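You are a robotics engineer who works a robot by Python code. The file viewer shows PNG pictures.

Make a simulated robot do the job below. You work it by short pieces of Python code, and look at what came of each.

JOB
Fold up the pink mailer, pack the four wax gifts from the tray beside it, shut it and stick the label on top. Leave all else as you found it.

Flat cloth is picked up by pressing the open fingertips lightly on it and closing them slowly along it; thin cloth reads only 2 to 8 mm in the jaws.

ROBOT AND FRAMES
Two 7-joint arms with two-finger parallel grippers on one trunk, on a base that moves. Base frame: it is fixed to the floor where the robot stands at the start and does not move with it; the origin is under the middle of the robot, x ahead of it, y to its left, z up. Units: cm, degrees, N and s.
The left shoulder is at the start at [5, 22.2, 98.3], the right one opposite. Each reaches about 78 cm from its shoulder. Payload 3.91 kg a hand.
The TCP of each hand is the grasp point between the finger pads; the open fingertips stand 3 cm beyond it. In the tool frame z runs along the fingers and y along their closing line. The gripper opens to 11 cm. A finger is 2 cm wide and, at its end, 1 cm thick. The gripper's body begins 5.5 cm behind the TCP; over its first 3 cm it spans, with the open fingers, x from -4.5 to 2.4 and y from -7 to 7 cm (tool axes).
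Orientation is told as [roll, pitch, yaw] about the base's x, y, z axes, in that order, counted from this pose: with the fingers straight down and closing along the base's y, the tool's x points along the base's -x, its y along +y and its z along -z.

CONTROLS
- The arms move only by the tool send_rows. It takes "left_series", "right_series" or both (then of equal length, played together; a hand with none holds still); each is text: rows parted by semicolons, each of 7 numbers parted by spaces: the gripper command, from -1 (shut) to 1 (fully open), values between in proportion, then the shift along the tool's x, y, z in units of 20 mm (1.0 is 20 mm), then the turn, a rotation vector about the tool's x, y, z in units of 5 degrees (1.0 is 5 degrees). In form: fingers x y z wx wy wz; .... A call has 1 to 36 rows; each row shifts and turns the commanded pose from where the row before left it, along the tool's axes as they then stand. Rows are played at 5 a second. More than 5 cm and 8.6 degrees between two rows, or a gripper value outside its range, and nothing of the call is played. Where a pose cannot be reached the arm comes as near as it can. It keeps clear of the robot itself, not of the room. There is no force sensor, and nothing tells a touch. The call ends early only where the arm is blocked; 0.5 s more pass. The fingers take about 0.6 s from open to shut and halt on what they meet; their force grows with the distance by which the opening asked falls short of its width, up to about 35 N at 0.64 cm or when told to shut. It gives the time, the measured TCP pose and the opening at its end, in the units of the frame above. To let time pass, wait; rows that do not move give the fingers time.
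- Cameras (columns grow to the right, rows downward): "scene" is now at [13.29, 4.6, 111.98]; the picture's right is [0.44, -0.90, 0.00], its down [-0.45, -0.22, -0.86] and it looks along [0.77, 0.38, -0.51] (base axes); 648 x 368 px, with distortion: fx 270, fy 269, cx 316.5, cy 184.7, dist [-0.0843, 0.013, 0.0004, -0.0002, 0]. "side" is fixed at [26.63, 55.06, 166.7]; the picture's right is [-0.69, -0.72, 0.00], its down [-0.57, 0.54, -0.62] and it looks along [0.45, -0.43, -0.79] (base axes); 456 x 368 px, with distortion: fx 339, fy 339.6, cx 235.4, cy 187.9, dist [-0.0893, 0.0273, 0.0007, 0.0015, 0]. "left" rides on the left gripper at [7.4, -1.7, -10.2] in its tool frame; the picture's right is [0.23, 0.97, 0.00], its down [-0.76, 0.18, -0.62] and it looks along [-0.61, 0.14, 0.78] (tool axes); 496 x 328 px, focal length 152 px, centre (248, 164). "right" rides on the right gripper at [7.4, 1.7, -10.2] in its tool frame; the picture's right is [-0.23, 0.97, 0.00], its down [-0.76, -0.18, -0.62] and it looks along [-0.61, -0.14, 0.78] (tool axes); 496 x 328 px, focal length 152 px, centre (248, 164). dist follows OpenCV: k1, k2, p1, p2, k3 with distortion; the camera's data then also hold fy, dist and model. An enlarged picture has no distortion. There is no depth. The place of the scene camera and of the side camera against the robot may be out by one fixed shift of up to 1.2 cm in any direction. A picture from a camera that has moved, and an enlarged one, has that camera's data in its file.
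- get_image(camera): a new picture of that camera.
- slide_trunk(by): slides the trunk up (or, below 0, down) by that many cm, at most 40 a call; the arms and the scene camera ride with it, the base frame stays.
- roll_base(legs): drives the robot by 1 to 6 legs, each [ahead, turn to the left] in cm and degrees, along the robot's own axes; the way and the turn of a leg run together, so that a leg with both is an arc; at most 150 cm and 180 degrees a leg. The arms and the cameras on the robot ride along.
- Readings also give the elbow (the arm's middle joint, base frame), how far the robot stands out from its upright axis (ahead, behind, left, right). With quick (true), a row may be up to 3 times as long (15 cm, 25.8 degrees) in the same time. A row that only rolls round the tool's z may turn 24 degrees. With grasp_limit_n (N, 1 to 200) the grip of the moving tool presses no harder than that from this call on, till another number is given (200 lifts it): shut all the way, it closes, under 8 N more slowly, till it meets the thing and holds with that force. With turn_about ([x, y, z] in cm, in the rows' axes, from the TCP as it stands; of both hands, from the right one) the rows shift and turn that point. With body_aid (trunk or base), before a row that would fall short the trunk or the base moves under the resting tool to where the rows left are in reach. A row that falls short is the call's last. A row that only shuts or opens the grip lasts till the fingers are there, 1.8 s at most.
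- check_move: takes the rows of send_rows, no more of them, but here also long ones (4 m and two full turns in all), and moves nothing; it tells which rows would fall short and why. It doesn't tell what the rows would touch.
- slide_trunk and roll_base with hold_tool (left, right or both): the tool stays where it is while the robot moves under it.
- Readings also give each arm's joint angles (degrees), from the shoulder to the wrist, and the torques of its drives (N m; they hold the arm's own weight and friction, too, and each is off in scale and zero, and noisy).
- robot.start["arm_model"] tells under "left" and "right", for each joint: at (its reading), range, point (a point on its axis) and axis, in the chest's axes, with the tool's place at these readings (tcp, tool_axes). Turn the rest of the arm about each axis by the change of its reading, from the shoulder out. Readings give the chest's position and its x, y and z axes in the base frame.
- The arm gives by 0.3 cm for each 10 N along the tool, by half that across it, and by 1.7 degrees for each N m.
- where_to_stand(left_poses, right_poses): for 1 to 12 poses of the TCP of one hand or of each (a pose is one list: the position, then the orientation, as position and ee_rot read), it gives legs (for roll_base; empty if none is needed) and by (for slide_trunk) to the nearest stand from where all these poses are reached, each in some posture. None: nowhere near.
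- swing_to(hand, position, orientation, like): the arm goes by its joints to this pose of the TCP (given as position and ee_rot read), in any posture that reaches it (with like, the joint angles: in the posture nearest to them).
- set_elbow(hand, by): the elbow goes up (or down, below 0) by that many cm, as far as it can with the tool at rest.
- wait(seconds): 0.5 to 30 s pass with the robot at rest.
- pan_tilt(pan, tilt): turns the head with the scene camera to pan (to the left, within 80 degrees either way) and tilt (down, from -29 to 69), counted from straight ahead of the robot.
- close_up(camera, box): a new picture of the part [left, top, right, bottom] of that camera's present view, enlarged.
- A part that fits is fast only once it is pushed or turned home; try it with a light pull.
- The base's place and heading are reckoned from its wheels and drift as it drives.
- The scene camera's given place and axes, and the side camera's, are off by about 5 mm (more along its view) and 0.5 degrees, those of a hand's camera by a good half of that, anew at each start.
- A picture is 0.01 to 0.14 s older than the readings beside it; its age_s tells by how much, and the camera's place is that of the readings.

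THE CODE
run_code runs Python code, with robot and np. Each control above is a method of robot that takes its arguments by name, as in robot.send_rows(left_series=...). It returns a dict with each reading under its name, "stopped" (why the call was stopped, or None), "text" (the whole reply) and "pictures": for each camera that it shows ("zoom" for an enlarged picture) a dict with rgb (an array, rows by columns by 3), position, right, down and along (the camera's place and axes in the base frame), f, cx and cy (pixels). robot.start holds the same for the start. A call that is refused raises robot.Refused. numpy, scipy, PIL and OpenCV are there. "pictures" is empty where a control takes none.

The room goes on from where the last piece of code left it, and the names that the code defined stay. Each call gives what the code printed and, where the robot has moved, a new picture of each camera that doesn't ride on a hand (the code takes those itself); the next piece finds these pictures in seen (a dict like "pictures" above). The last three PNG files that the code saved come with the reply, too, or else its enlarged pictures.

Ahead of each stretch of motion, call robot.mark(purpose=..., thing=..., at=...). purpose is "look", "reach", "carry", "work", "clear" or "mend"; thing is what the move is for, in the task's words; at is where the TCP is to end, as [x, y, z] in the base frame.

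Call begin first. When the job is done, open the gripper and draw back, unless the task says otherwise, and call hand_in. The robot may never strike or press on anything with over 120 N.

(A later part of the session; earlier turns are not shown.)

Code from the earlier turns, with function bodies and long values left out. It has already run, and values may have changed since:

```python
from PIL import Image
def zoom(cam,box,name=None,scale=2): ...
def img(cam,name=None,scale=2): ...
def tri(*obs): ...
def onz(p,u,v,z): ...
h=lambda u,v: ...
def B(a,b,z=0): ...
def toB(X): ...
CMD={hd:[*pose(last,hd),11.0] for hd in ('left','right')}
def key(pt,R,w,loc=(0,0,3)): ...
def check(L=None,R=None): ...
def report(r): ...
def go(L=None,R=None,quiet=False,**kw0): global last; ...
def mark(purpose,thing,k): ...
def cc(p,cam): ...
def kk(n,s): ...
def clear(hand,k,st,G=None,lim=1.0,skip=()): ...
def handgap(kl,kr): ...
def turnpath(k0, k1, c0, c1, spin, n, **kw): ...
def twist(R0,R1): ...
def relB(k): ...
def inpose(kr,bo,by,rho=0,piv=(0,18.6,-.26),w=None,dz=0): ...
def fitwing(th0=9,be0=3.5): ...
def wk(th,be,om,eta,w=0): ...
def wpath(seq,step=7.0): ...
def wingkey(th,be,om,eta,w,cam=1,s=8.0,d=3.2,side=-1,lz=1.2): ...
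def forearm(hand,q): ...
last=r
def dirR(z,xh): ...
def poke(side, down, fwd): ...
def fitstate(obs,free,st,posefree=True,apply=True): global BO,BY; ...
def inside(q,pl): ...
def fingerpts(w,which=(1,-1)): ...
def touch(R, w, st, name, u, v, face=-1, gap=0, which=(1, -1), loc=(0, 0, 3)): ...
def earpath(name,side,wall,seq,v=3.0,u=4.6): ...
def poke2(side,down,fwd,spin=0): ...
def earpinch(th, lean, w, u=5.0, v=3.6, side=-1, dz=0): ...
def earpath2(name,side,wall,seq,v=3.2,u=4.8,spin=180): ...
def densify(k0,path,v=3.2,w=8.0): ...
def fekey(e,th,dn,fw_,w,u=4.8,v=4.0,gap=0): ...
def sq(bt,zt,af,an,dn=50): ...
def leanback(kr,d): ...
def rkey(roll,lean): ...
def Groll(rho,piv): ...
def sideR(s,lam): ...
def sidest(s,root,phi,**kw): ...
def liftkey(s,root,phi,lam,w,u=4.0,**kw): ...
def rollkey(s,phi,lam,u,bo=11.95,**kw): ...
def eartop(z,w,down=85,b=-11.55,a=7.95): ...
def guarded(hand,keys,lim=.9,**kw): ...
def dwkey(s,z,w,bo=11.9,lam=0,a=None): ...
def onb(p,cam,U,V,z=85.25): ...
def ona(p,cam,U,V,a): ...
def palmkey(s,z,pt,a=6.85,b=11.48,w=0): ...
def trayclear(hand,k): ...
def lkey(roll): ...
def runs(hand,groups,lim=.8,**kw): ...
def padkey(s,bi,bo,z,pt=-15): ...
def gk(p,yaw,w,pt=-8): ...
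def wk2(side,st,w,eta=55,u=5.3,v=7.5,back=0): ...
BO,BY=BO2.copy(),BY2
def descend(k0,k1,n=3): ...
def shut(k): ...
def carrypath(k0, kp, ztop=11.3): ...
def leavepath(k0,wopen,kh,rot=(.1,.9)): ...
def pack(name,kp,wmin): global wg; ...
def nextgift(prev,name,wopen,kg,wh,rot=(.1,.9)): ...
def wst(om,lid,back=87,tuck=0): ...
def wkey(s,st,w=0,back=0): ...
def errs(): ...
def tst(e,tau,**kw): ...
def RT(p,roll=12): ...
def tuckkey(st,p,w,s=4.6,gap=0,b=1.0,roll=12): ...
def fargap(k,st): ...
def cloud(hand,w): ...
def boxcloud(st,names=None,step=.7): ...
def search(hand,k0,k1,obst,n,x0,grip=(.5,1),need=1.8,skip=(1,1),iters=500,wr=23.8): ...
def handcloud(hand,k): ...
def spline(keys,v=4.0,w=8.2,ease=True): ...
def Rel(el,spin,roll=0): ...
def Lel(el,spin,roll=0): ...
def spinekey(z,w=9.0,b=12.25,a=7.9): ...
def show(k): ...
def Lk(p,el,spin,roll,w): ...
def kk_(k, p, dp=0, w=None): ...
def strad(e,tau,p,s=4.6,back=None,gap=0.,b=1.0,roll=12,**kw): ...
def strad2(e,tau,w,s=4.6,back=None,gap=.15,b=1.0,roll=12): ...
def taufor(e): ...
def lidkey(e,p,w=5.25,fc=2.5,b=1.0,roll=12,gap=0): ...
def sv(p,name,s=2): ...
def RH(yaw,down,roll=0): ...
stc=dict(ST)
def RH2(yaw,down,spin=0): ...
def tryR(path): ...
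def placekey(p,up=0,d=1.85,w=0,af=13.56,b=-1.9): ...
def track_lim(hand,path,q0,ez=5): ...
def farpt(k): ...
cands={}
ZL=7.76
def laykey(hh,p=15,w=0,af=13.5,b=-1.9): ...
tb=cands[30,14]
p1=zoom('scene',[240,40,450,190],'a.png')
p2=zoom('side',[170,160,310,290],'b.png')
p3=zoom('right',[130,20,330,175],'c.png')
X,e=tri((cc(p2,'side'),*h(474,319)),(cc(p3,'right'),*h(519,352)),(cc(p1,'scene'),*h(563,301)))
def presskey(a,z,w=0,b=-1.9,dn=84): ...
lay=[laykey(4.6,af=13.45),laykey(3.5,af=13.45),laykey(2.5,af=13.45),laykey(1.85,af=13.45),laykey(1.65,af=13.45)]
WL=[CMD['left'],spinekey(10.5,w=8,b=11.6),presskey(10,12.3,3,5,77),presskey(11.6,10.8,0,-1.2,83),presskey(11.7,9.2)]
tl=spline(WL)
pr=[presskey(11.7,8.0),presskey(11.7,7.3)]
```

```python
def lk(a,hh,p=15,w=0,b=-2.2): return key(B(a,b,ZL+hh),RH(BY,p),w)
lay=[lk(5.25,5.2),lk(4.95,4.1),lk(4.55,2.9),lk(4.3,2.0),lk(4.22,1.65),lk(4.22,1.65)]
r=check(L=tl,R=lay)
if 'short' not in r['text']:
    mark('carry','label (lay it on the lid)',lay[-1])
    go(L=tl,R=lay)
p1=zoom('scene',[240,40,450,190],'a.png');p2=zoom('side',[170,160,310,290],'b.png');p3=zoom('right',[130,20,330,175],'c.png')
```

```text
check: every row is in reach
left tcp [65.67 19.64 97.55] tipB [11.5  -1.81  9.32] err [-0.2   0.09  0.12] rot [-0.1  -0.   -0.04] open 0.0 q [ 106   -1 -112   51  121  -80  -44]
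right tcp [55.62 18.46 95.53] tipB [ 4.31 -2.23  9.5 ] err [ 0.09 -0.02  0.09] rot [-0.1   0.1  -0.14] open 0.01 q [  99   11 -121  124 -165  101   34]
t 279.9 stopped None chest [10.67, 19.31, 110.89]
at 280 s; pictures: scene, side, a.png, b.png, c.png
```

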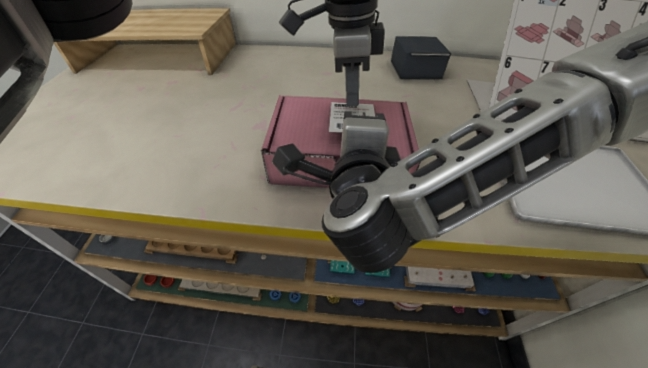

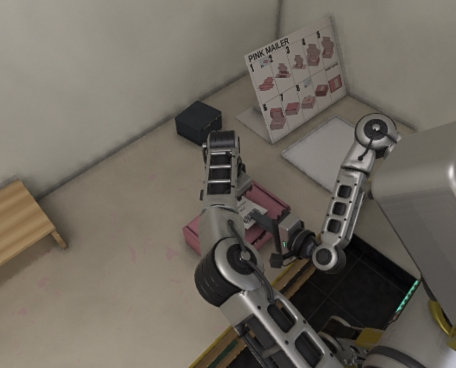

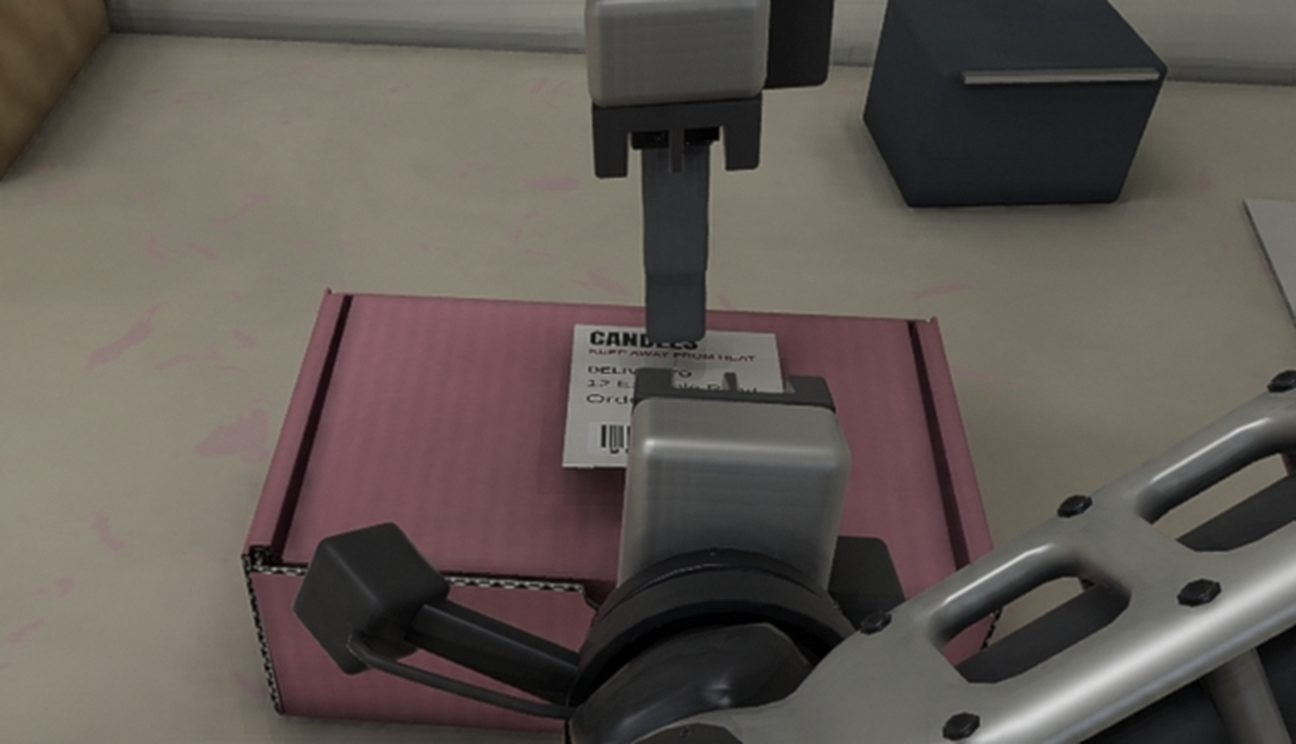

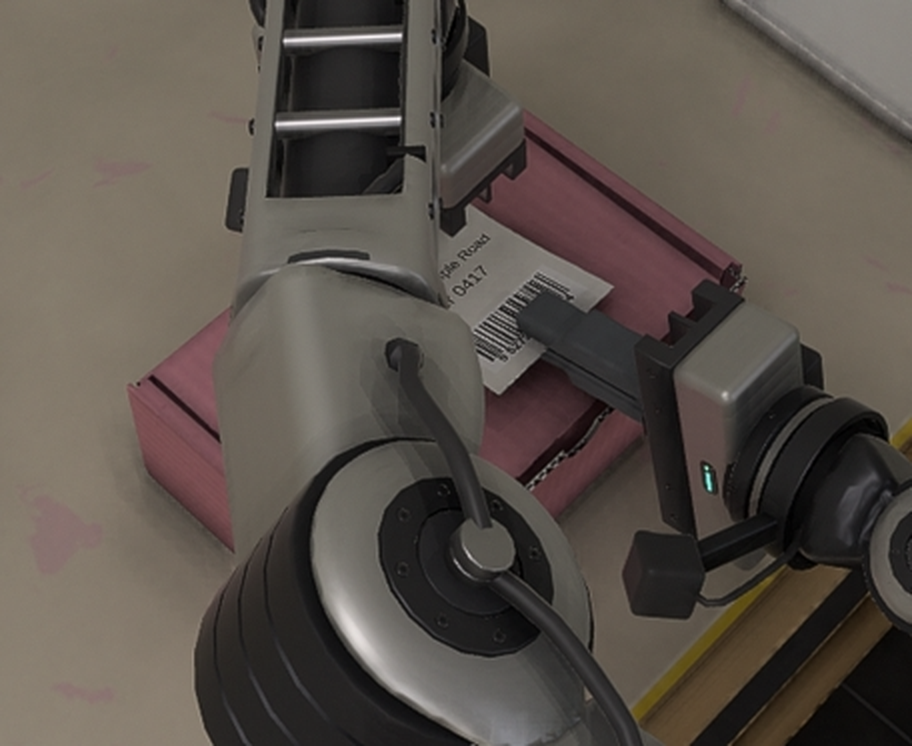

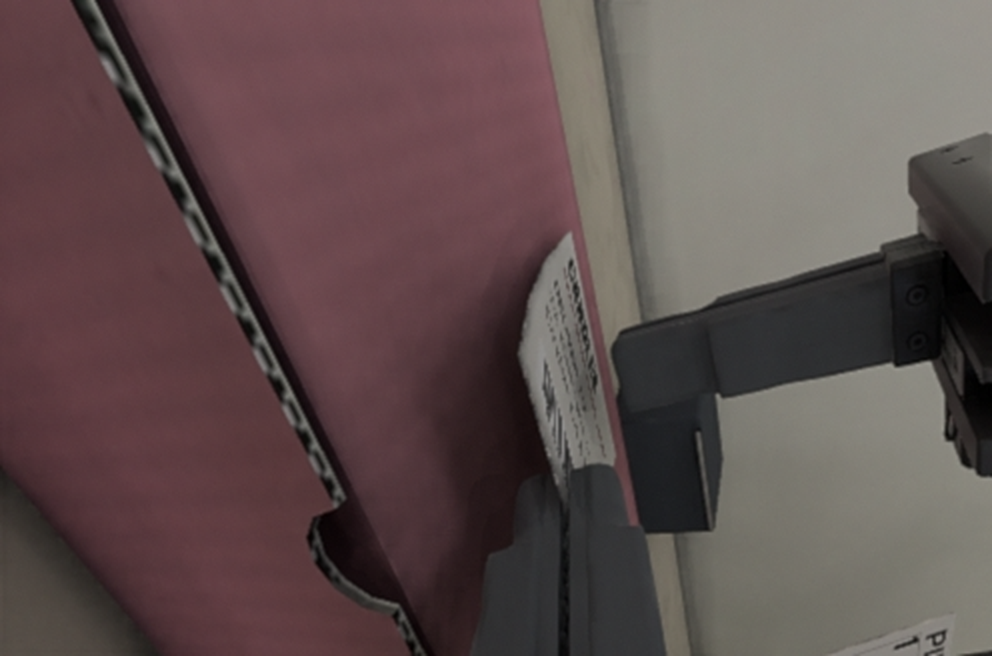

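```python
for uv in [(575,324),(776,334)]: print(toB(onz(cc(p1,'scene'),*h(*uv),85.25+7.78)).round(2))
kO=lk(4.22,1.8,w=1.0)
WO=[kO,lk(1.0,2.5,16,1.2),key(B(-2.5,-5,12.5),RH(BY+3,23),3),key(B(-4.5,-14,16),RH(BY+8,35),6)]
to=spline(WO)
for k in [kO]+to: print(show(k)[0],round(k[2],1),clear('right',k,stc,lim=1.0))
r=check(R=[kO]+to)
```

```text
[13.74  1.93  7.78]
[13.68 -5.75  7.78]
[4.22, -2.2, 9.56] 1.0 ['f-/lid 0.5', 'f-/tuck 1.0']
[0.89, -2.23, 10.3] 1.2 []
[-1.62, -3.83, 11.73] 2.4 []
[-3.18, -6.31, 13.21] 3.5 []
[-4.03, -9.26, 14.46] 4.5 []
[-4.4, -12.41, 15.51] 5.5 []
[-4.5, -14.0, 16.0] 6.0 []
check: right hand would fall short: row 4, 5, 6, 7 (row 4: joint 4 at its end (1 is at the shoulder); short by 0.8 cm and 1.0 degrees; the last pose is in reach with the trunk moved by -15.0 cm; with body_aid the robot looks for a place from which the rows are in reach)
at 280 s; pictures: scene, side
```

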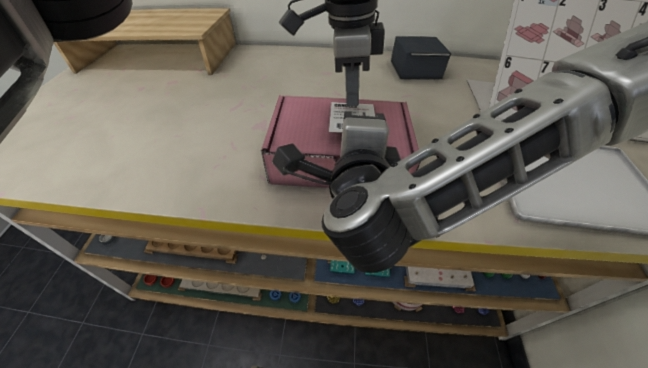

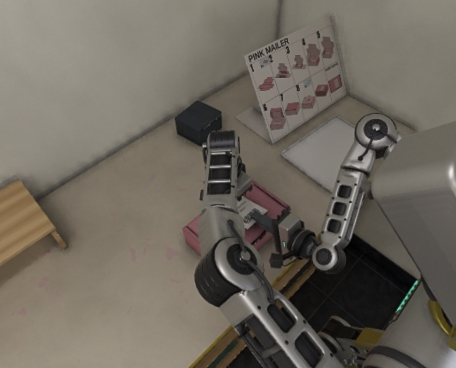

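```python
WO=[kO,lk(1.0,2.5,17,1.2),key(B(-.5,-5.5,12.2),RH(BY+2,27),2.6),key(B(0,-13,15),RH(BY+2,45),5),key(B(1,-20,17),RH(BY,60),8)]
to=spline(WO)
pr=[presskey(11.9,8.1),presskey(11.9,7.25)]
for k in [kO]+to: print(show(k)[0],round(k[2],1),clear('right',k,stc,lim=1.0),handgap(pr[-1],k))
r=check(R=[kO]+to)
if 'short' not in r['text']:
    mark('work','label (press its far end onto the lid)',pr[-1])
    go(L=pr)
    mark('clear','label',to[-1])
    go(R=[kO]+to[:1],quiet=True)
    report(last)
p1=zoom('scene',[290,70,410,170],'a.png');p2=zoom('side',[200,170,300,270],'b.png');p3=zoom('right',[130,20,330,175],'c.png')
```

```text
[4.22, -2.2, 9.56] 1.0 ['f-/lid 0.5', 'f-/tuck 1.0'] 4.8
[0.61, -2.4, 10.45] 1.4 [] 5.8
[-0.45, -4.91, 11.91] 2.4 [] 5.6
[-0.52, -7.85, 13.23] 3.4 [] 5.8
[-0.24, -11.17, 14.42] 4.4 [] 7.7
[0.23, -14.68, 15.5] 5.7 [] 10.6
[0.74, -18.22, 16.51] 7.3 [] 12.3
[1.0, -20.0, 17.0] 8.0 [] 12.3
check: every row is in reach
left tcp [65.87 19.53 96.06] tipB [11.71 -1.93  7.83] err [-0.2  -0.02  0.58] rot [-0.19 -0.21  0.08] open 0.0 q [ 106   -2 -115   50  123  -78  -45]
right tcp [55.66 18.46 95.57] tipB [ 4.35 -2.24  9.54] err [ 0.13 -0.03  0.13] rot [-0.2  -0.01 -0.14] open 0.01 q [ 100   11 -121  124 -164  101   35]
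t 280.8 stopped None chest [10.67, 19.38, 110.84]
left tcp [65.87 19.53 96.06] tipB [11.71 -1.93  7.83] err [-0.2  -0.02  0.58] rot [-0.09 -0.2   0.08] open 0.0 q [ 106   -2 -115   49  123  -78  -45]
right tcp [51.85 17.98 96.73] tipB [ 0.48 -2.54 10.56] err [-0.13 -0.13  0.12] rot [-0.29  0.03 -0.17] open 1.42 q [ 107    8 -122  132 -154  104   41]
t 281.6 stopped None chest [10.71, 19.42, 110.45]
at 282 s; pictures: scene, side, a.png, b.png, c.png
```

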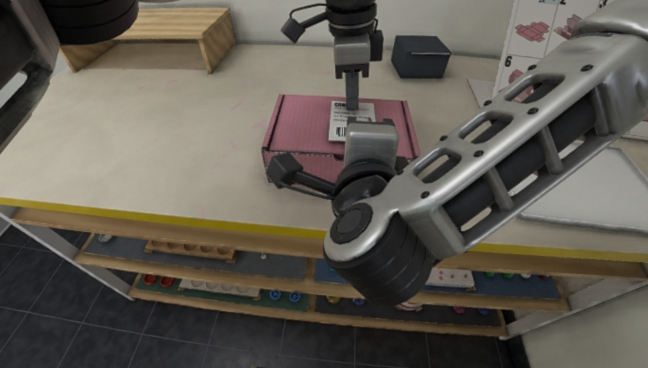

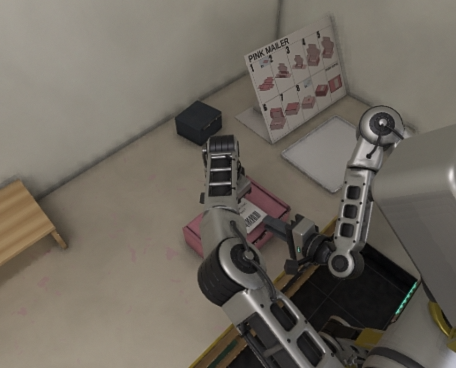

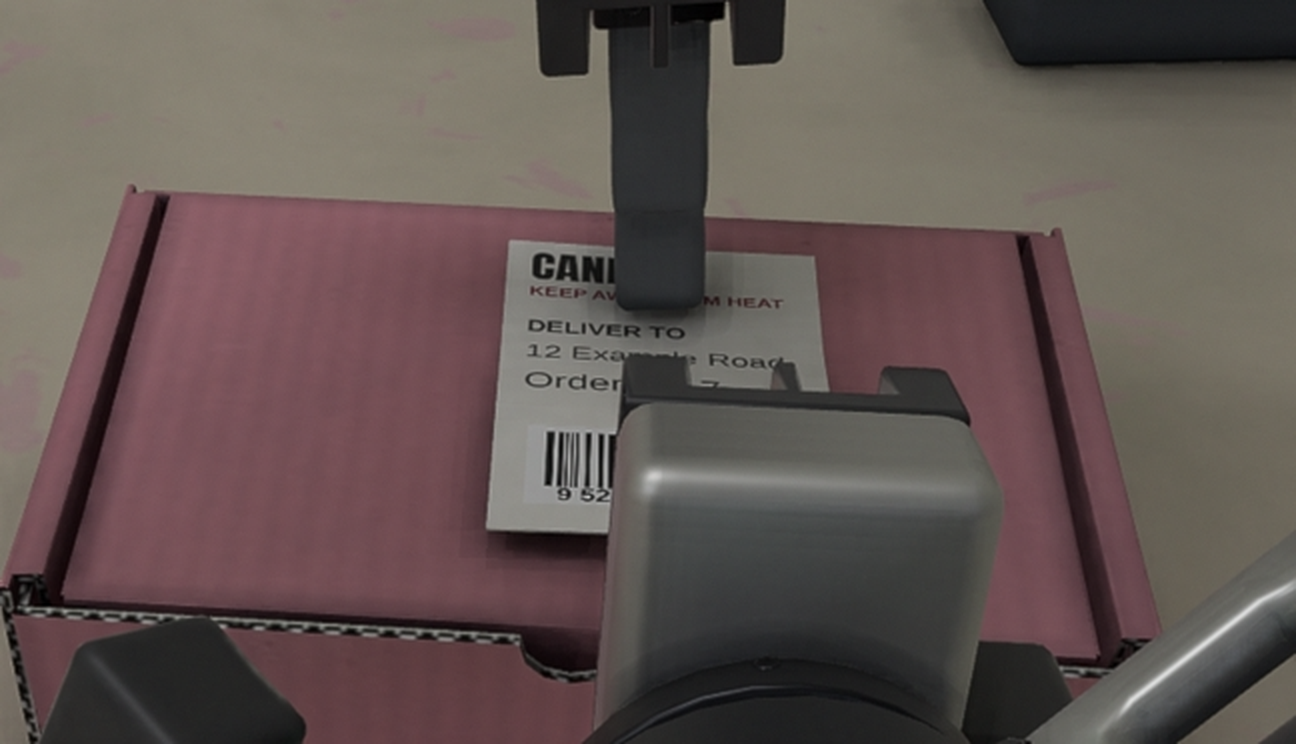

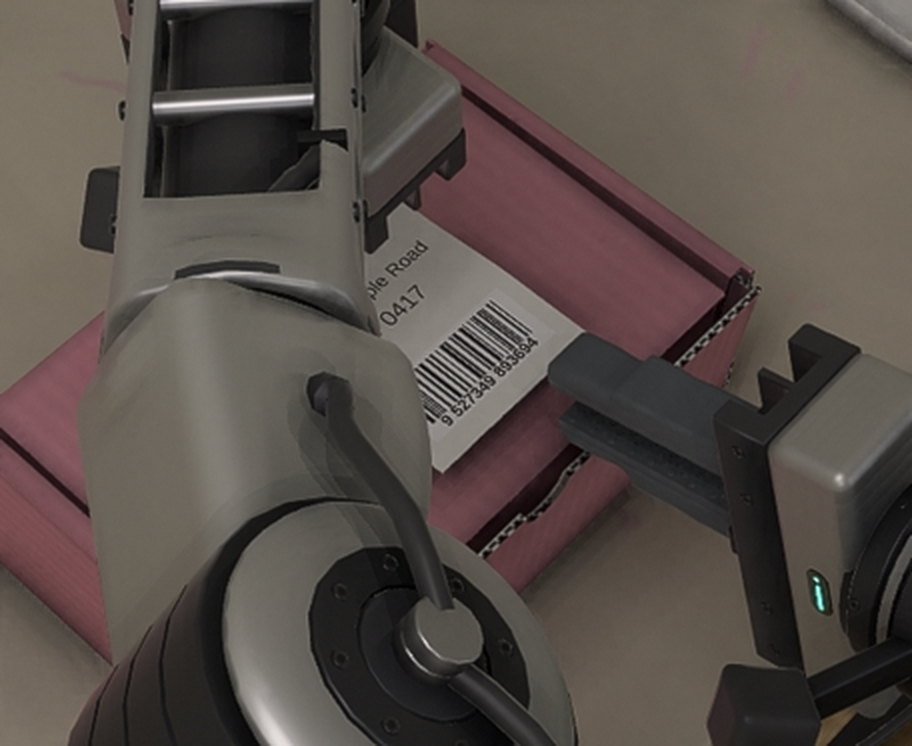

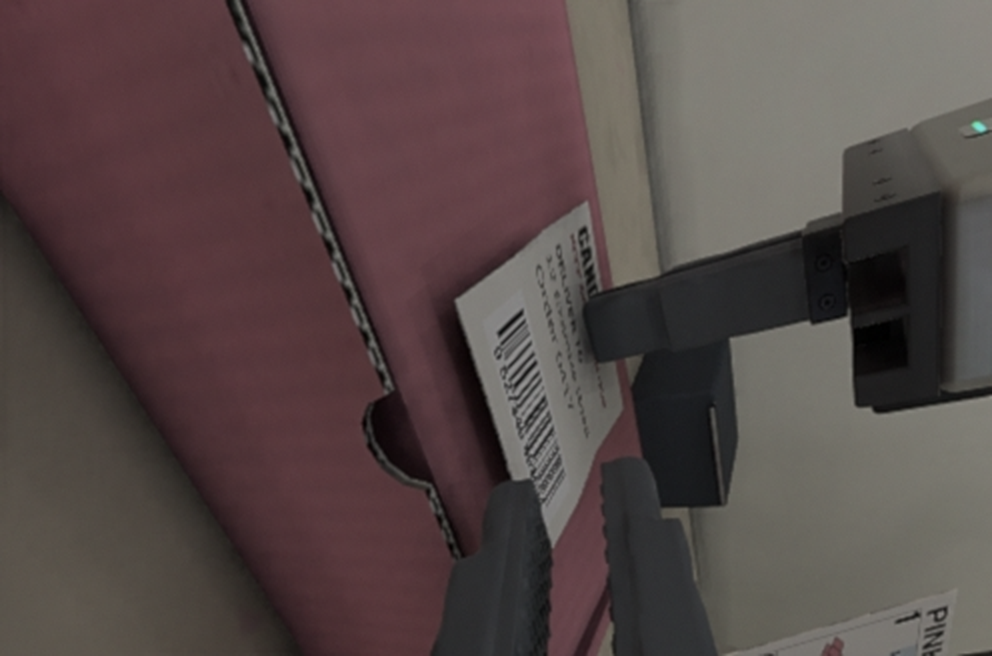

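```python
pm=[presskey(11.4,8.8),presskey(8.3,8.9),presskey(8.1,7.9),presskey(8.1,7.15),presskey(8.1,7.15)]
pn=[presskey(7.6,8.7),presskey(4.4,9.0),presskey(4.1,7.8),presskey(4.1,7.0),presskey(4.1,7.0)]
Rr=to[1:]
print([handgap(a,b) for a,b in zip(pm+pn,Rr+[Rr[-1]]*10)])
r=check(L=pm+pn,R=Rr)
if 'short' not in r['text']:
    mark('work','label (press its middle onto the lid)',pm[-1])
    go(L=pm,R=Rr)
    mark('work','label (press its near end onto the lid)',pn[-1])
    go(L=pn)
p1=zoom('scene',[290,70,410,170],'a.png');p2=zoom('side',[200,170,300,270],'b.png');p3=img('left','c.png')
```

```text
[5.9, 4.2, 6.6, 8.8, 9.2, 9.0, 7.0, 6.9, 7.0, 7.0]
check: every row is in reach
left tcp [62.32 19.35 96.01] tipB [ 8.16 -1.95  7.78] err [ 0.04 -0.05  0.63] rot [-0.09 -0.2   0.08] open 0.0 q [ 109    4 -115   65  121  -73  -36]
right tcp [ 54.51   0.78 105.01] tipB [  1.01 -19.85  17.16] err [0.02 0.16 0.16] rot [-0.11  0.2  -0.34] open 7.98 q [ 133   54 -117  125  -92   72  -20]
t 283.8 stopped None chest [10.71, 19.47, 110.92]
left tcp [58.27 19.25 95.94] tipB [ 4.11 -1.88  7.71] err [-0.01  0.03  0.71] rot [-0.19 -0.31  0.09] open 0.0 q [ 113    7 -115   78  120  -69  -28]
right tcp [ 54.51   0.77 104.91] tipB [  1.01 -19.87  17.06] err [0.02 0.15 0.06] rot [-0.1   0.1  -0.54] open 7.98 q [ 134   54 -116  125  -92   73  -21]
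t 284.9 stopped None chest [10.71, 19.42, 110.77]
at 285 s; pictures: scene, side, a.png, b.png, c.png
```

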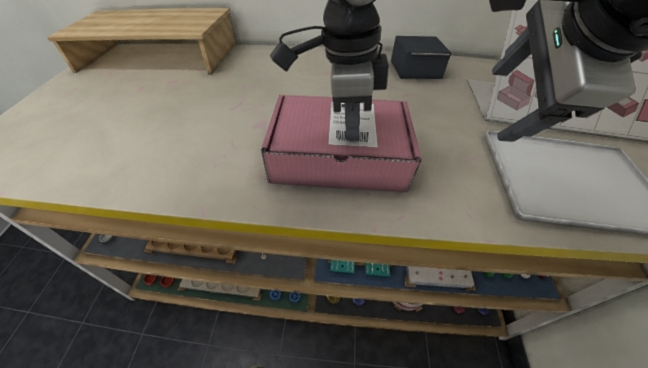

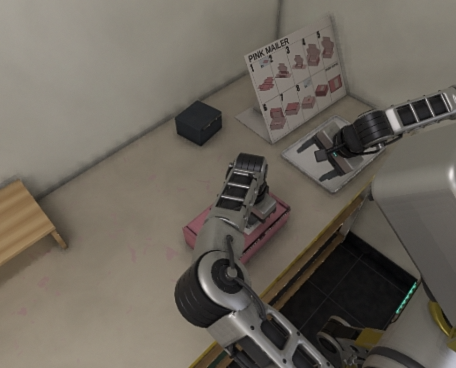

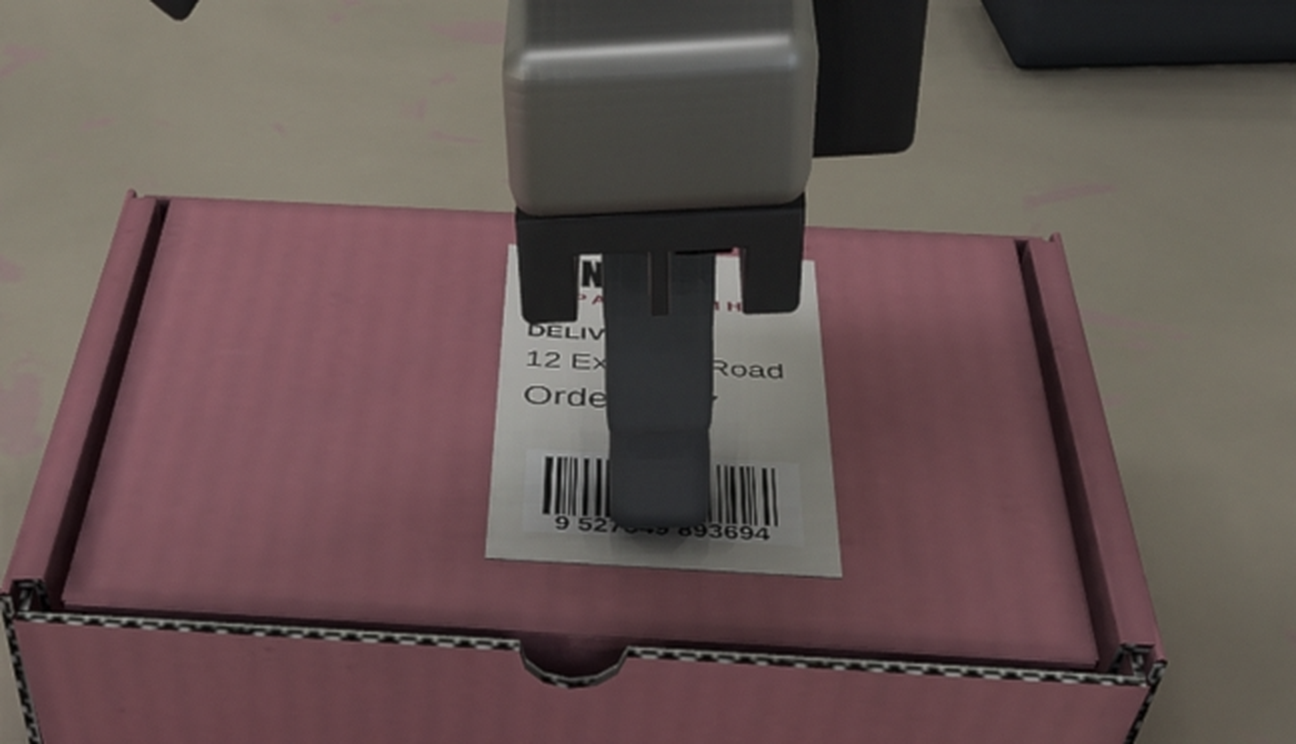

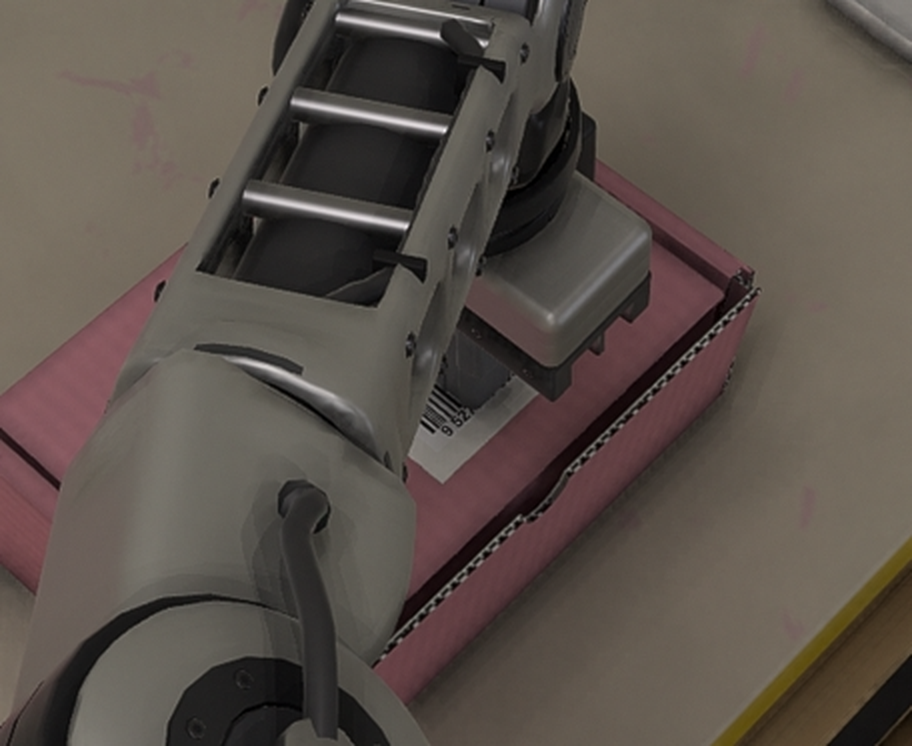

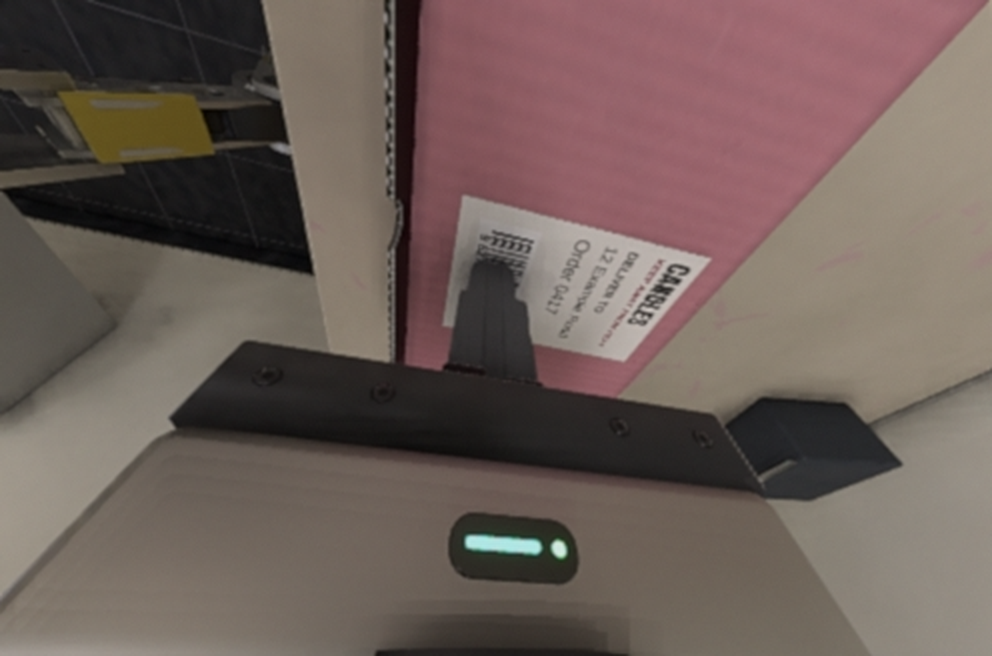

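```python
WLo=[CMD['left'],presskey(4.0,11.0,1.5,-1.2),key(B(3,7,16),poke2(1,80,0,180),6),key(B(0,20,18),poke2(1,78,0,180),10)]
tlo=spline(WLo)
for k in tlo: print(show(k)[0],round(k[2],1),clear('left',k,stc,lim=1.0))
r=check(L=tlo)
if 'short' not in r['text']:
    mark('clear','label and mailer',tlo[-1])
    go(L=tlo[:2])
p1=zoom('scene',[310,85,400,165],'a.png');p3=zoom('left',[180,90,380,200],'b.png');p4=img('right','c.png')
```

```text
[4.02, -1.34, 10.65] 1.4 []
[3.78, 0.92, 13.47] 3.1 []
[3.41, 4.14, 15.11] 4.7 []
[2.9, 7.59, 16.15] 6.2 []
[2.23, 11.11, 16.92] 7.2 []
[1.41, 14.67, 17.45] 8.3 []
[0.48, 18.23, 17.84] 9.4 []
[-0.0, 20.0, 18.0] 10.0 []
check: every row is in reach
left tcp [ 57.68  22.36 101.95] tipB [ 3.65  1.21 13.72] err [-0.14  0.29  0.25] rot [ 0.05 -0.1   0.07] open 3.1 q [ 119   14 -112   81  124  -75  -30]
right tcp [ 54.52   0.7  104.92] tipB [  1.02 -19.93  17.07] err [0.03 0.08 0.07] rot [-0.11  0.2  -0.34] open 7.98 q [ 133   54 -117  125  -92   73  -21]
t 285.8 stopped None chest [10.84, 19.44, 110.74]
at 286 s; pictures: scene, side, a.png, b.png, c.png
```

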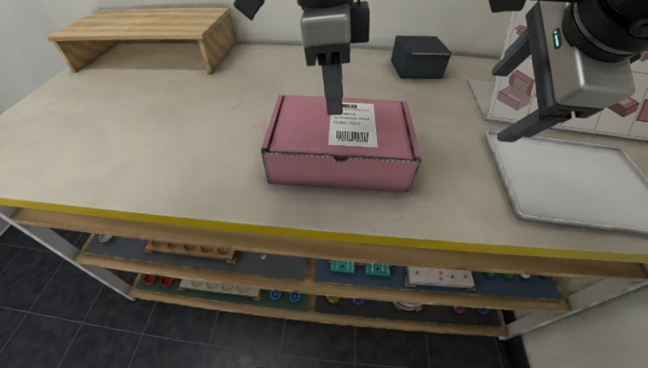

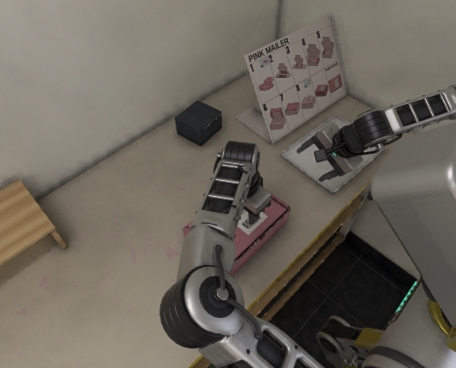

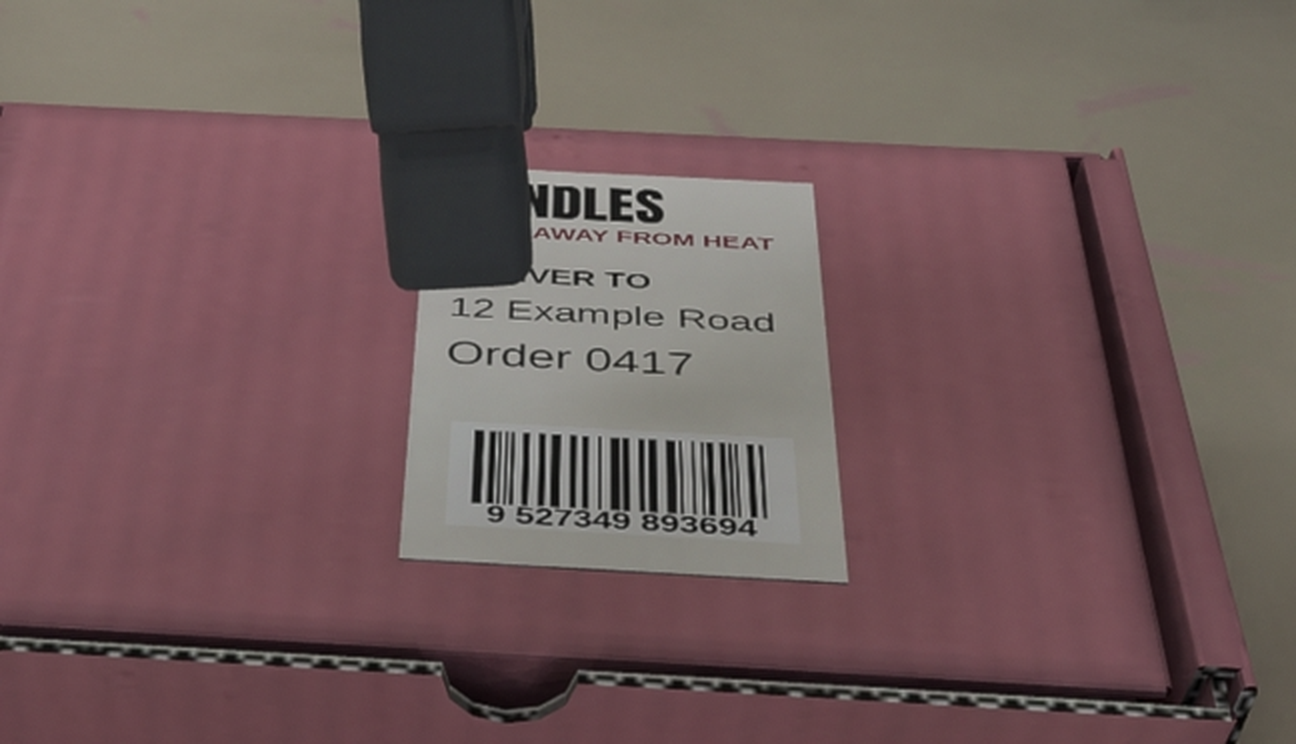

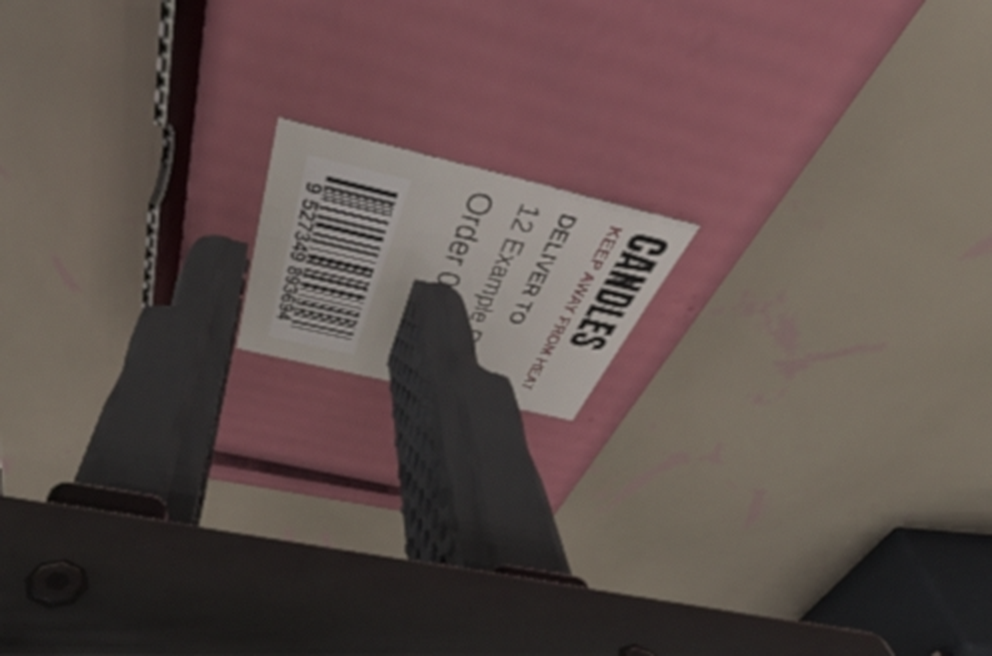

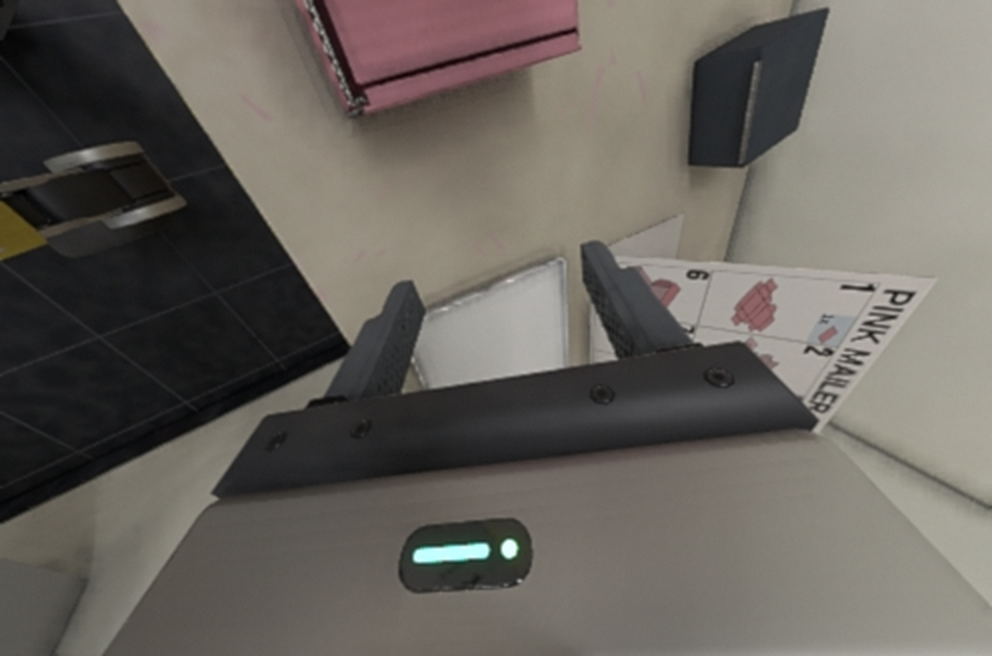

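```python
go(L=tlo[2:])
last=robot.wait(seconds=2)
p1=zoom('scene',[245,75,440,200],'a.png');p2=zoom('side',[170,160,310,290],'b.png');p3=img('left','c.png')
```

```text
left tcp [ 53.01  41.41 106.24] tipB [-0.16 20.19 18.06] err [-0.18  0.19  0.06] rot [ 0.01 -0.29  0.12] open 9.98 q [ 128   50 -114  101  123  -83  -44]
right tcp [ 54.5    0.7  104.92] tipB [  1.   -19.93  17.07] err [0.01 0.08 0.07] rot [-0.11  0.2  -0.34] open 7.98 q [ 133   54 -117  125  -92   72  -21]
t 287.5 stopped None chest [10.75, 19.42, 110.7]
at 289 s; pictures: scene, side, a.png, b.png, c.png
```

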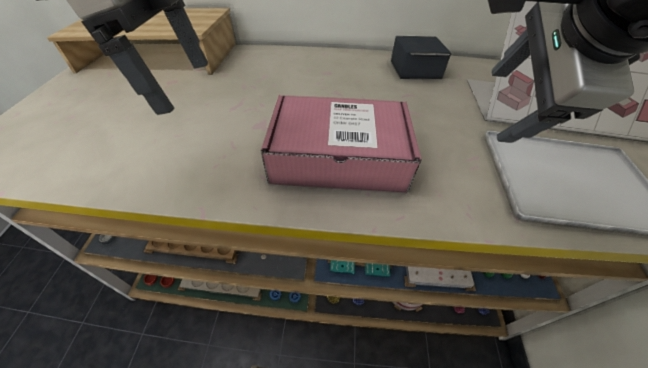

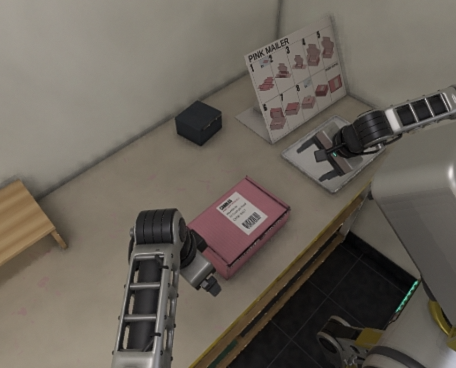

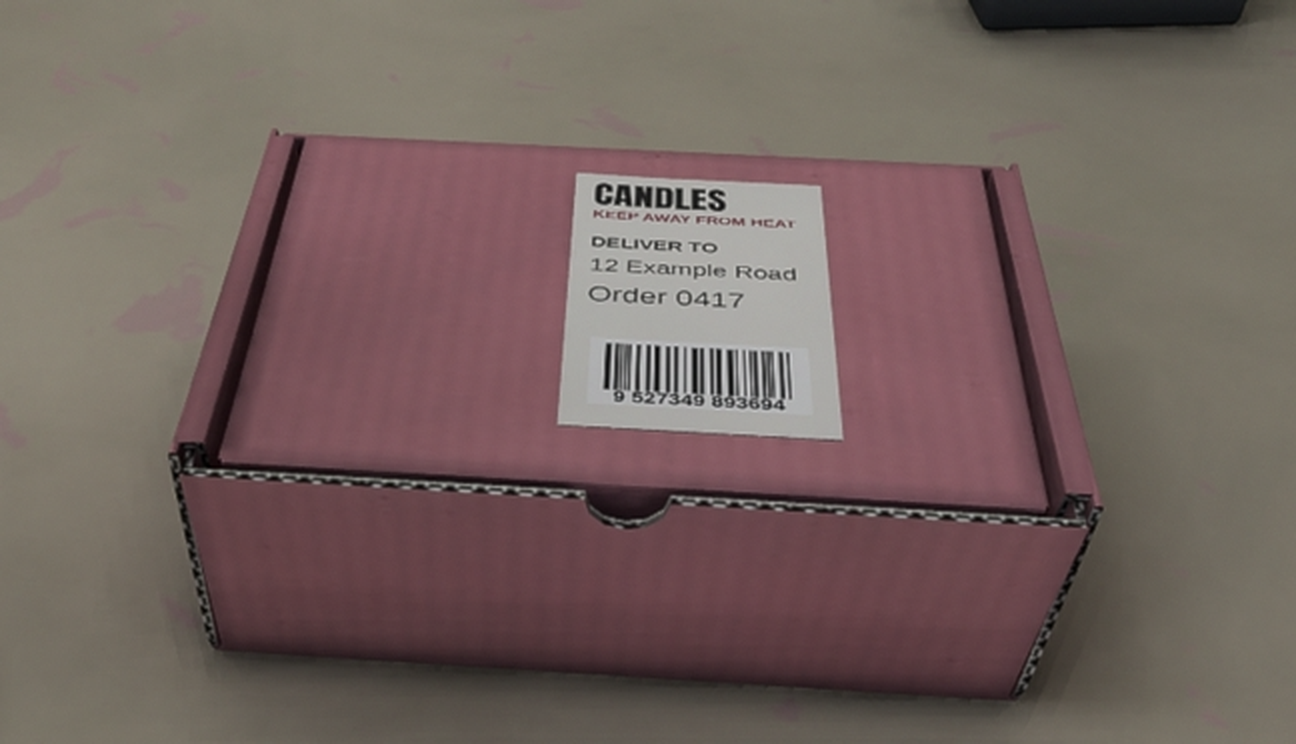

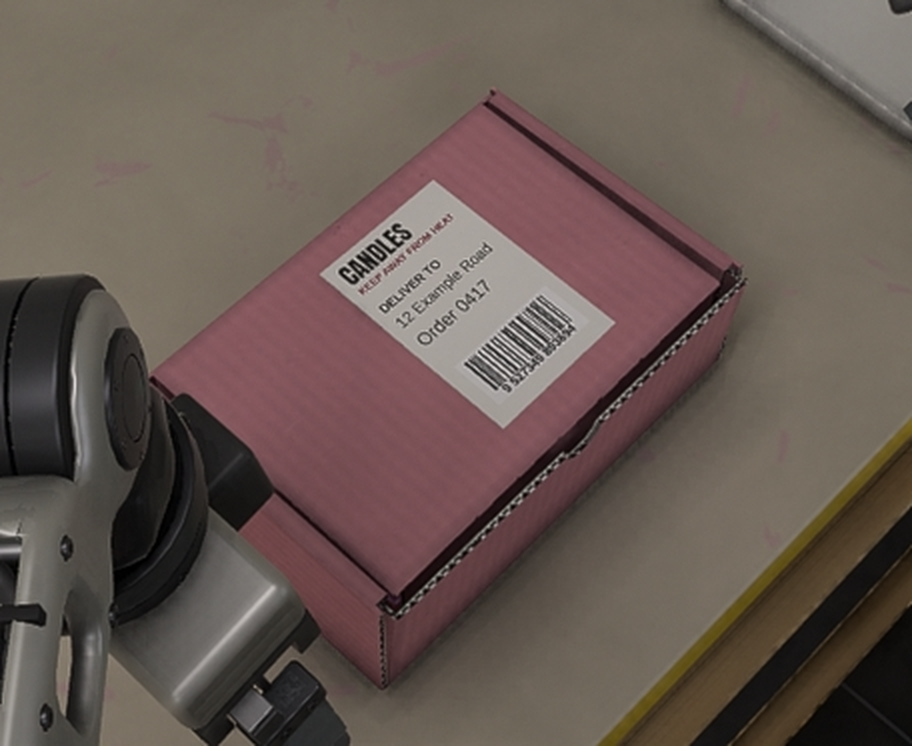

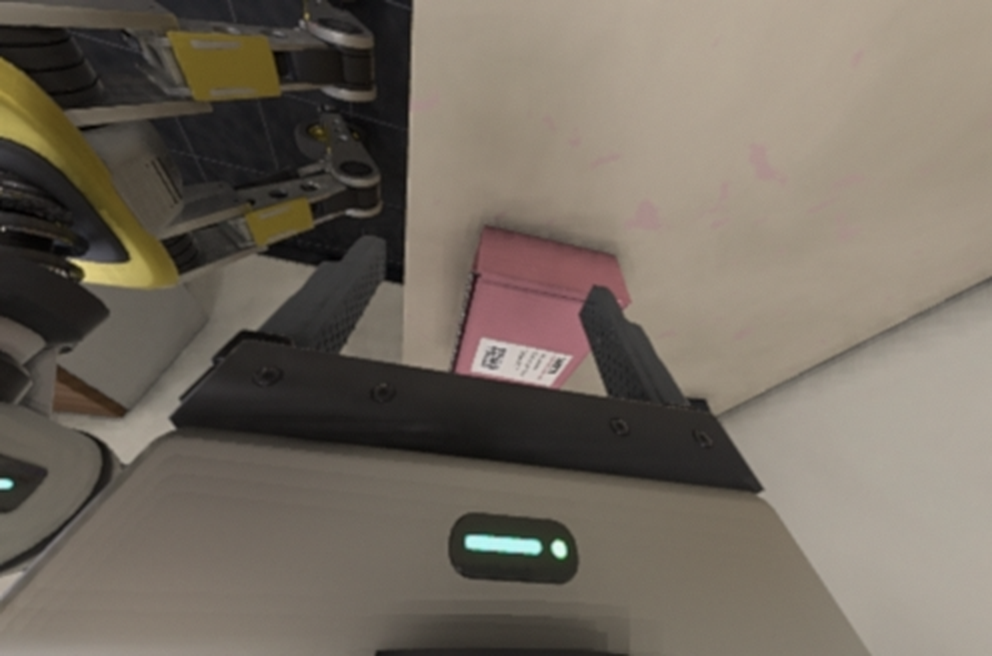

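```python
s0=robot.start['pictures']['side']['rgb'];s1=img('side')['rgb']
Image.fromarray(np.hstack([s0,s1])).resize((456*3,552),Image.LANCZOS).save('a.png')
Image.fromarray(((s0.astype(float)+s1)/2*1.3).clip(0,255).astype('uint8')).resize((912,736),Image.LANCZOS).save('b.png')
for nm,a,b in [('fL',(577,173),(319,273)),('fR',(821,186),(433,180)),('nR',(843,439),(615,322)),('nL',(558,424),(504,428)),('lidFR',(1047,508),(719,281)),('lidFL',(220,461),(395,592))]:
    X,e=tri((cc(p1,'scene'),*h(*a)),(cc(p2,'side'),*h(*b)));print(nm,toB(X).round(2),e)
```

```text
fL [13.53  1.91  7.86] [0.02, 0.02]
fR [13.48 -5.69  7.8 ] [0.0, 0.0]
nR [ 2.07 -5.66  7.47] [0.0, 0.0]
nL [2.01 1.93 7.51] [0.0, 0.0]
lidFR [  0.1  -10.81   7.24] [0.03, 0.03]
lidFL [ 0.11 10.74  7.31] [0.04, 0.04]
at 289 s; pictures: a.png, b.png
```

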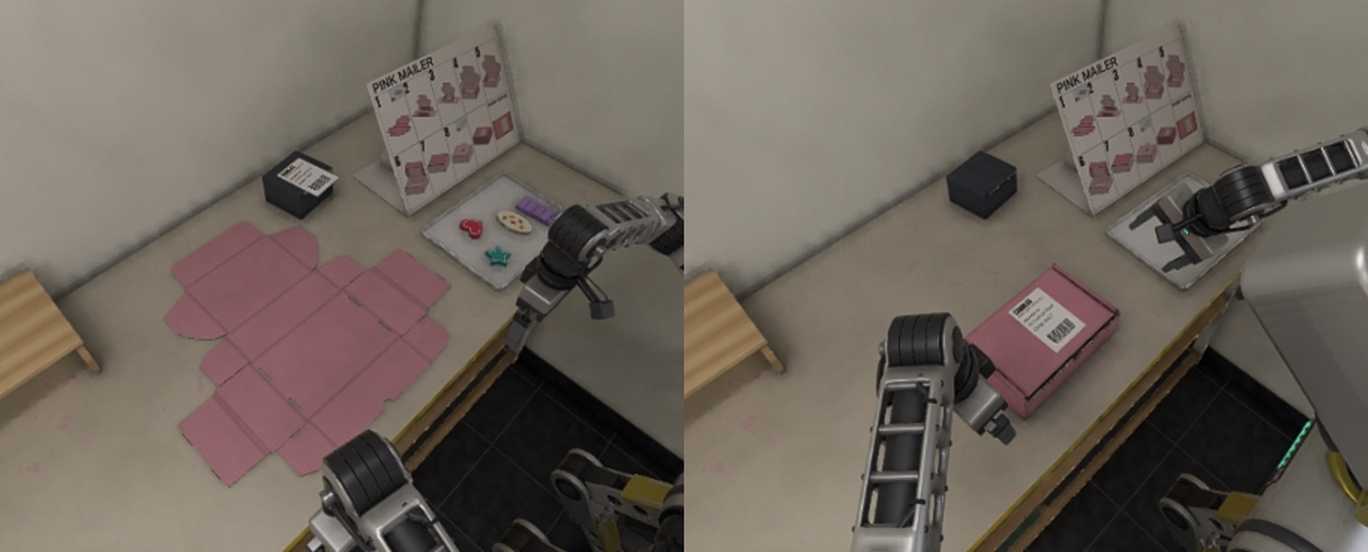

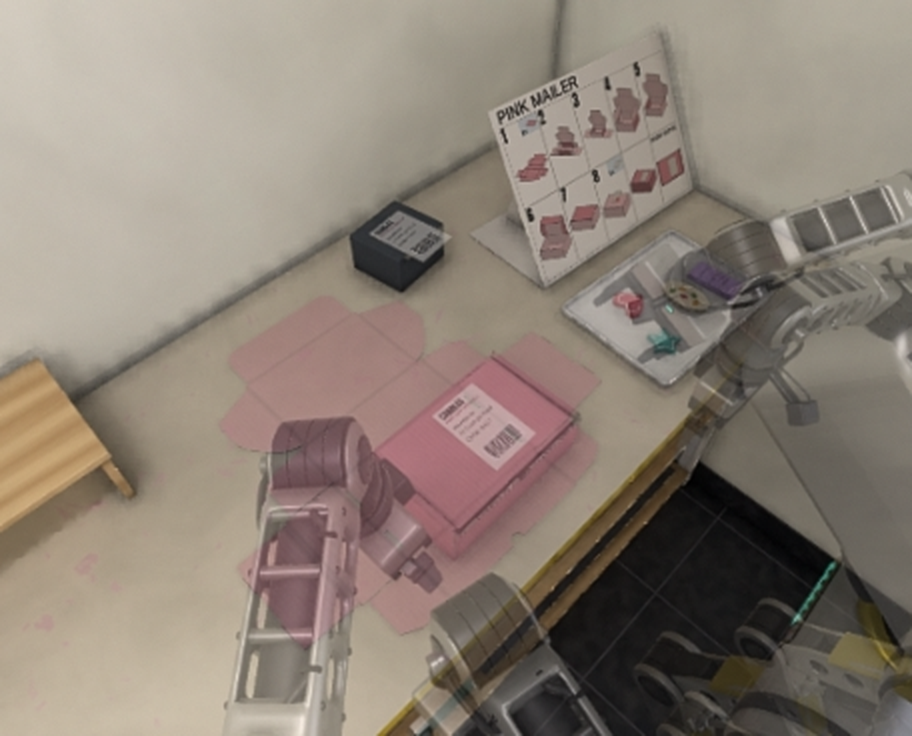

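Request:
hand_in()

```text
Handed in.
```

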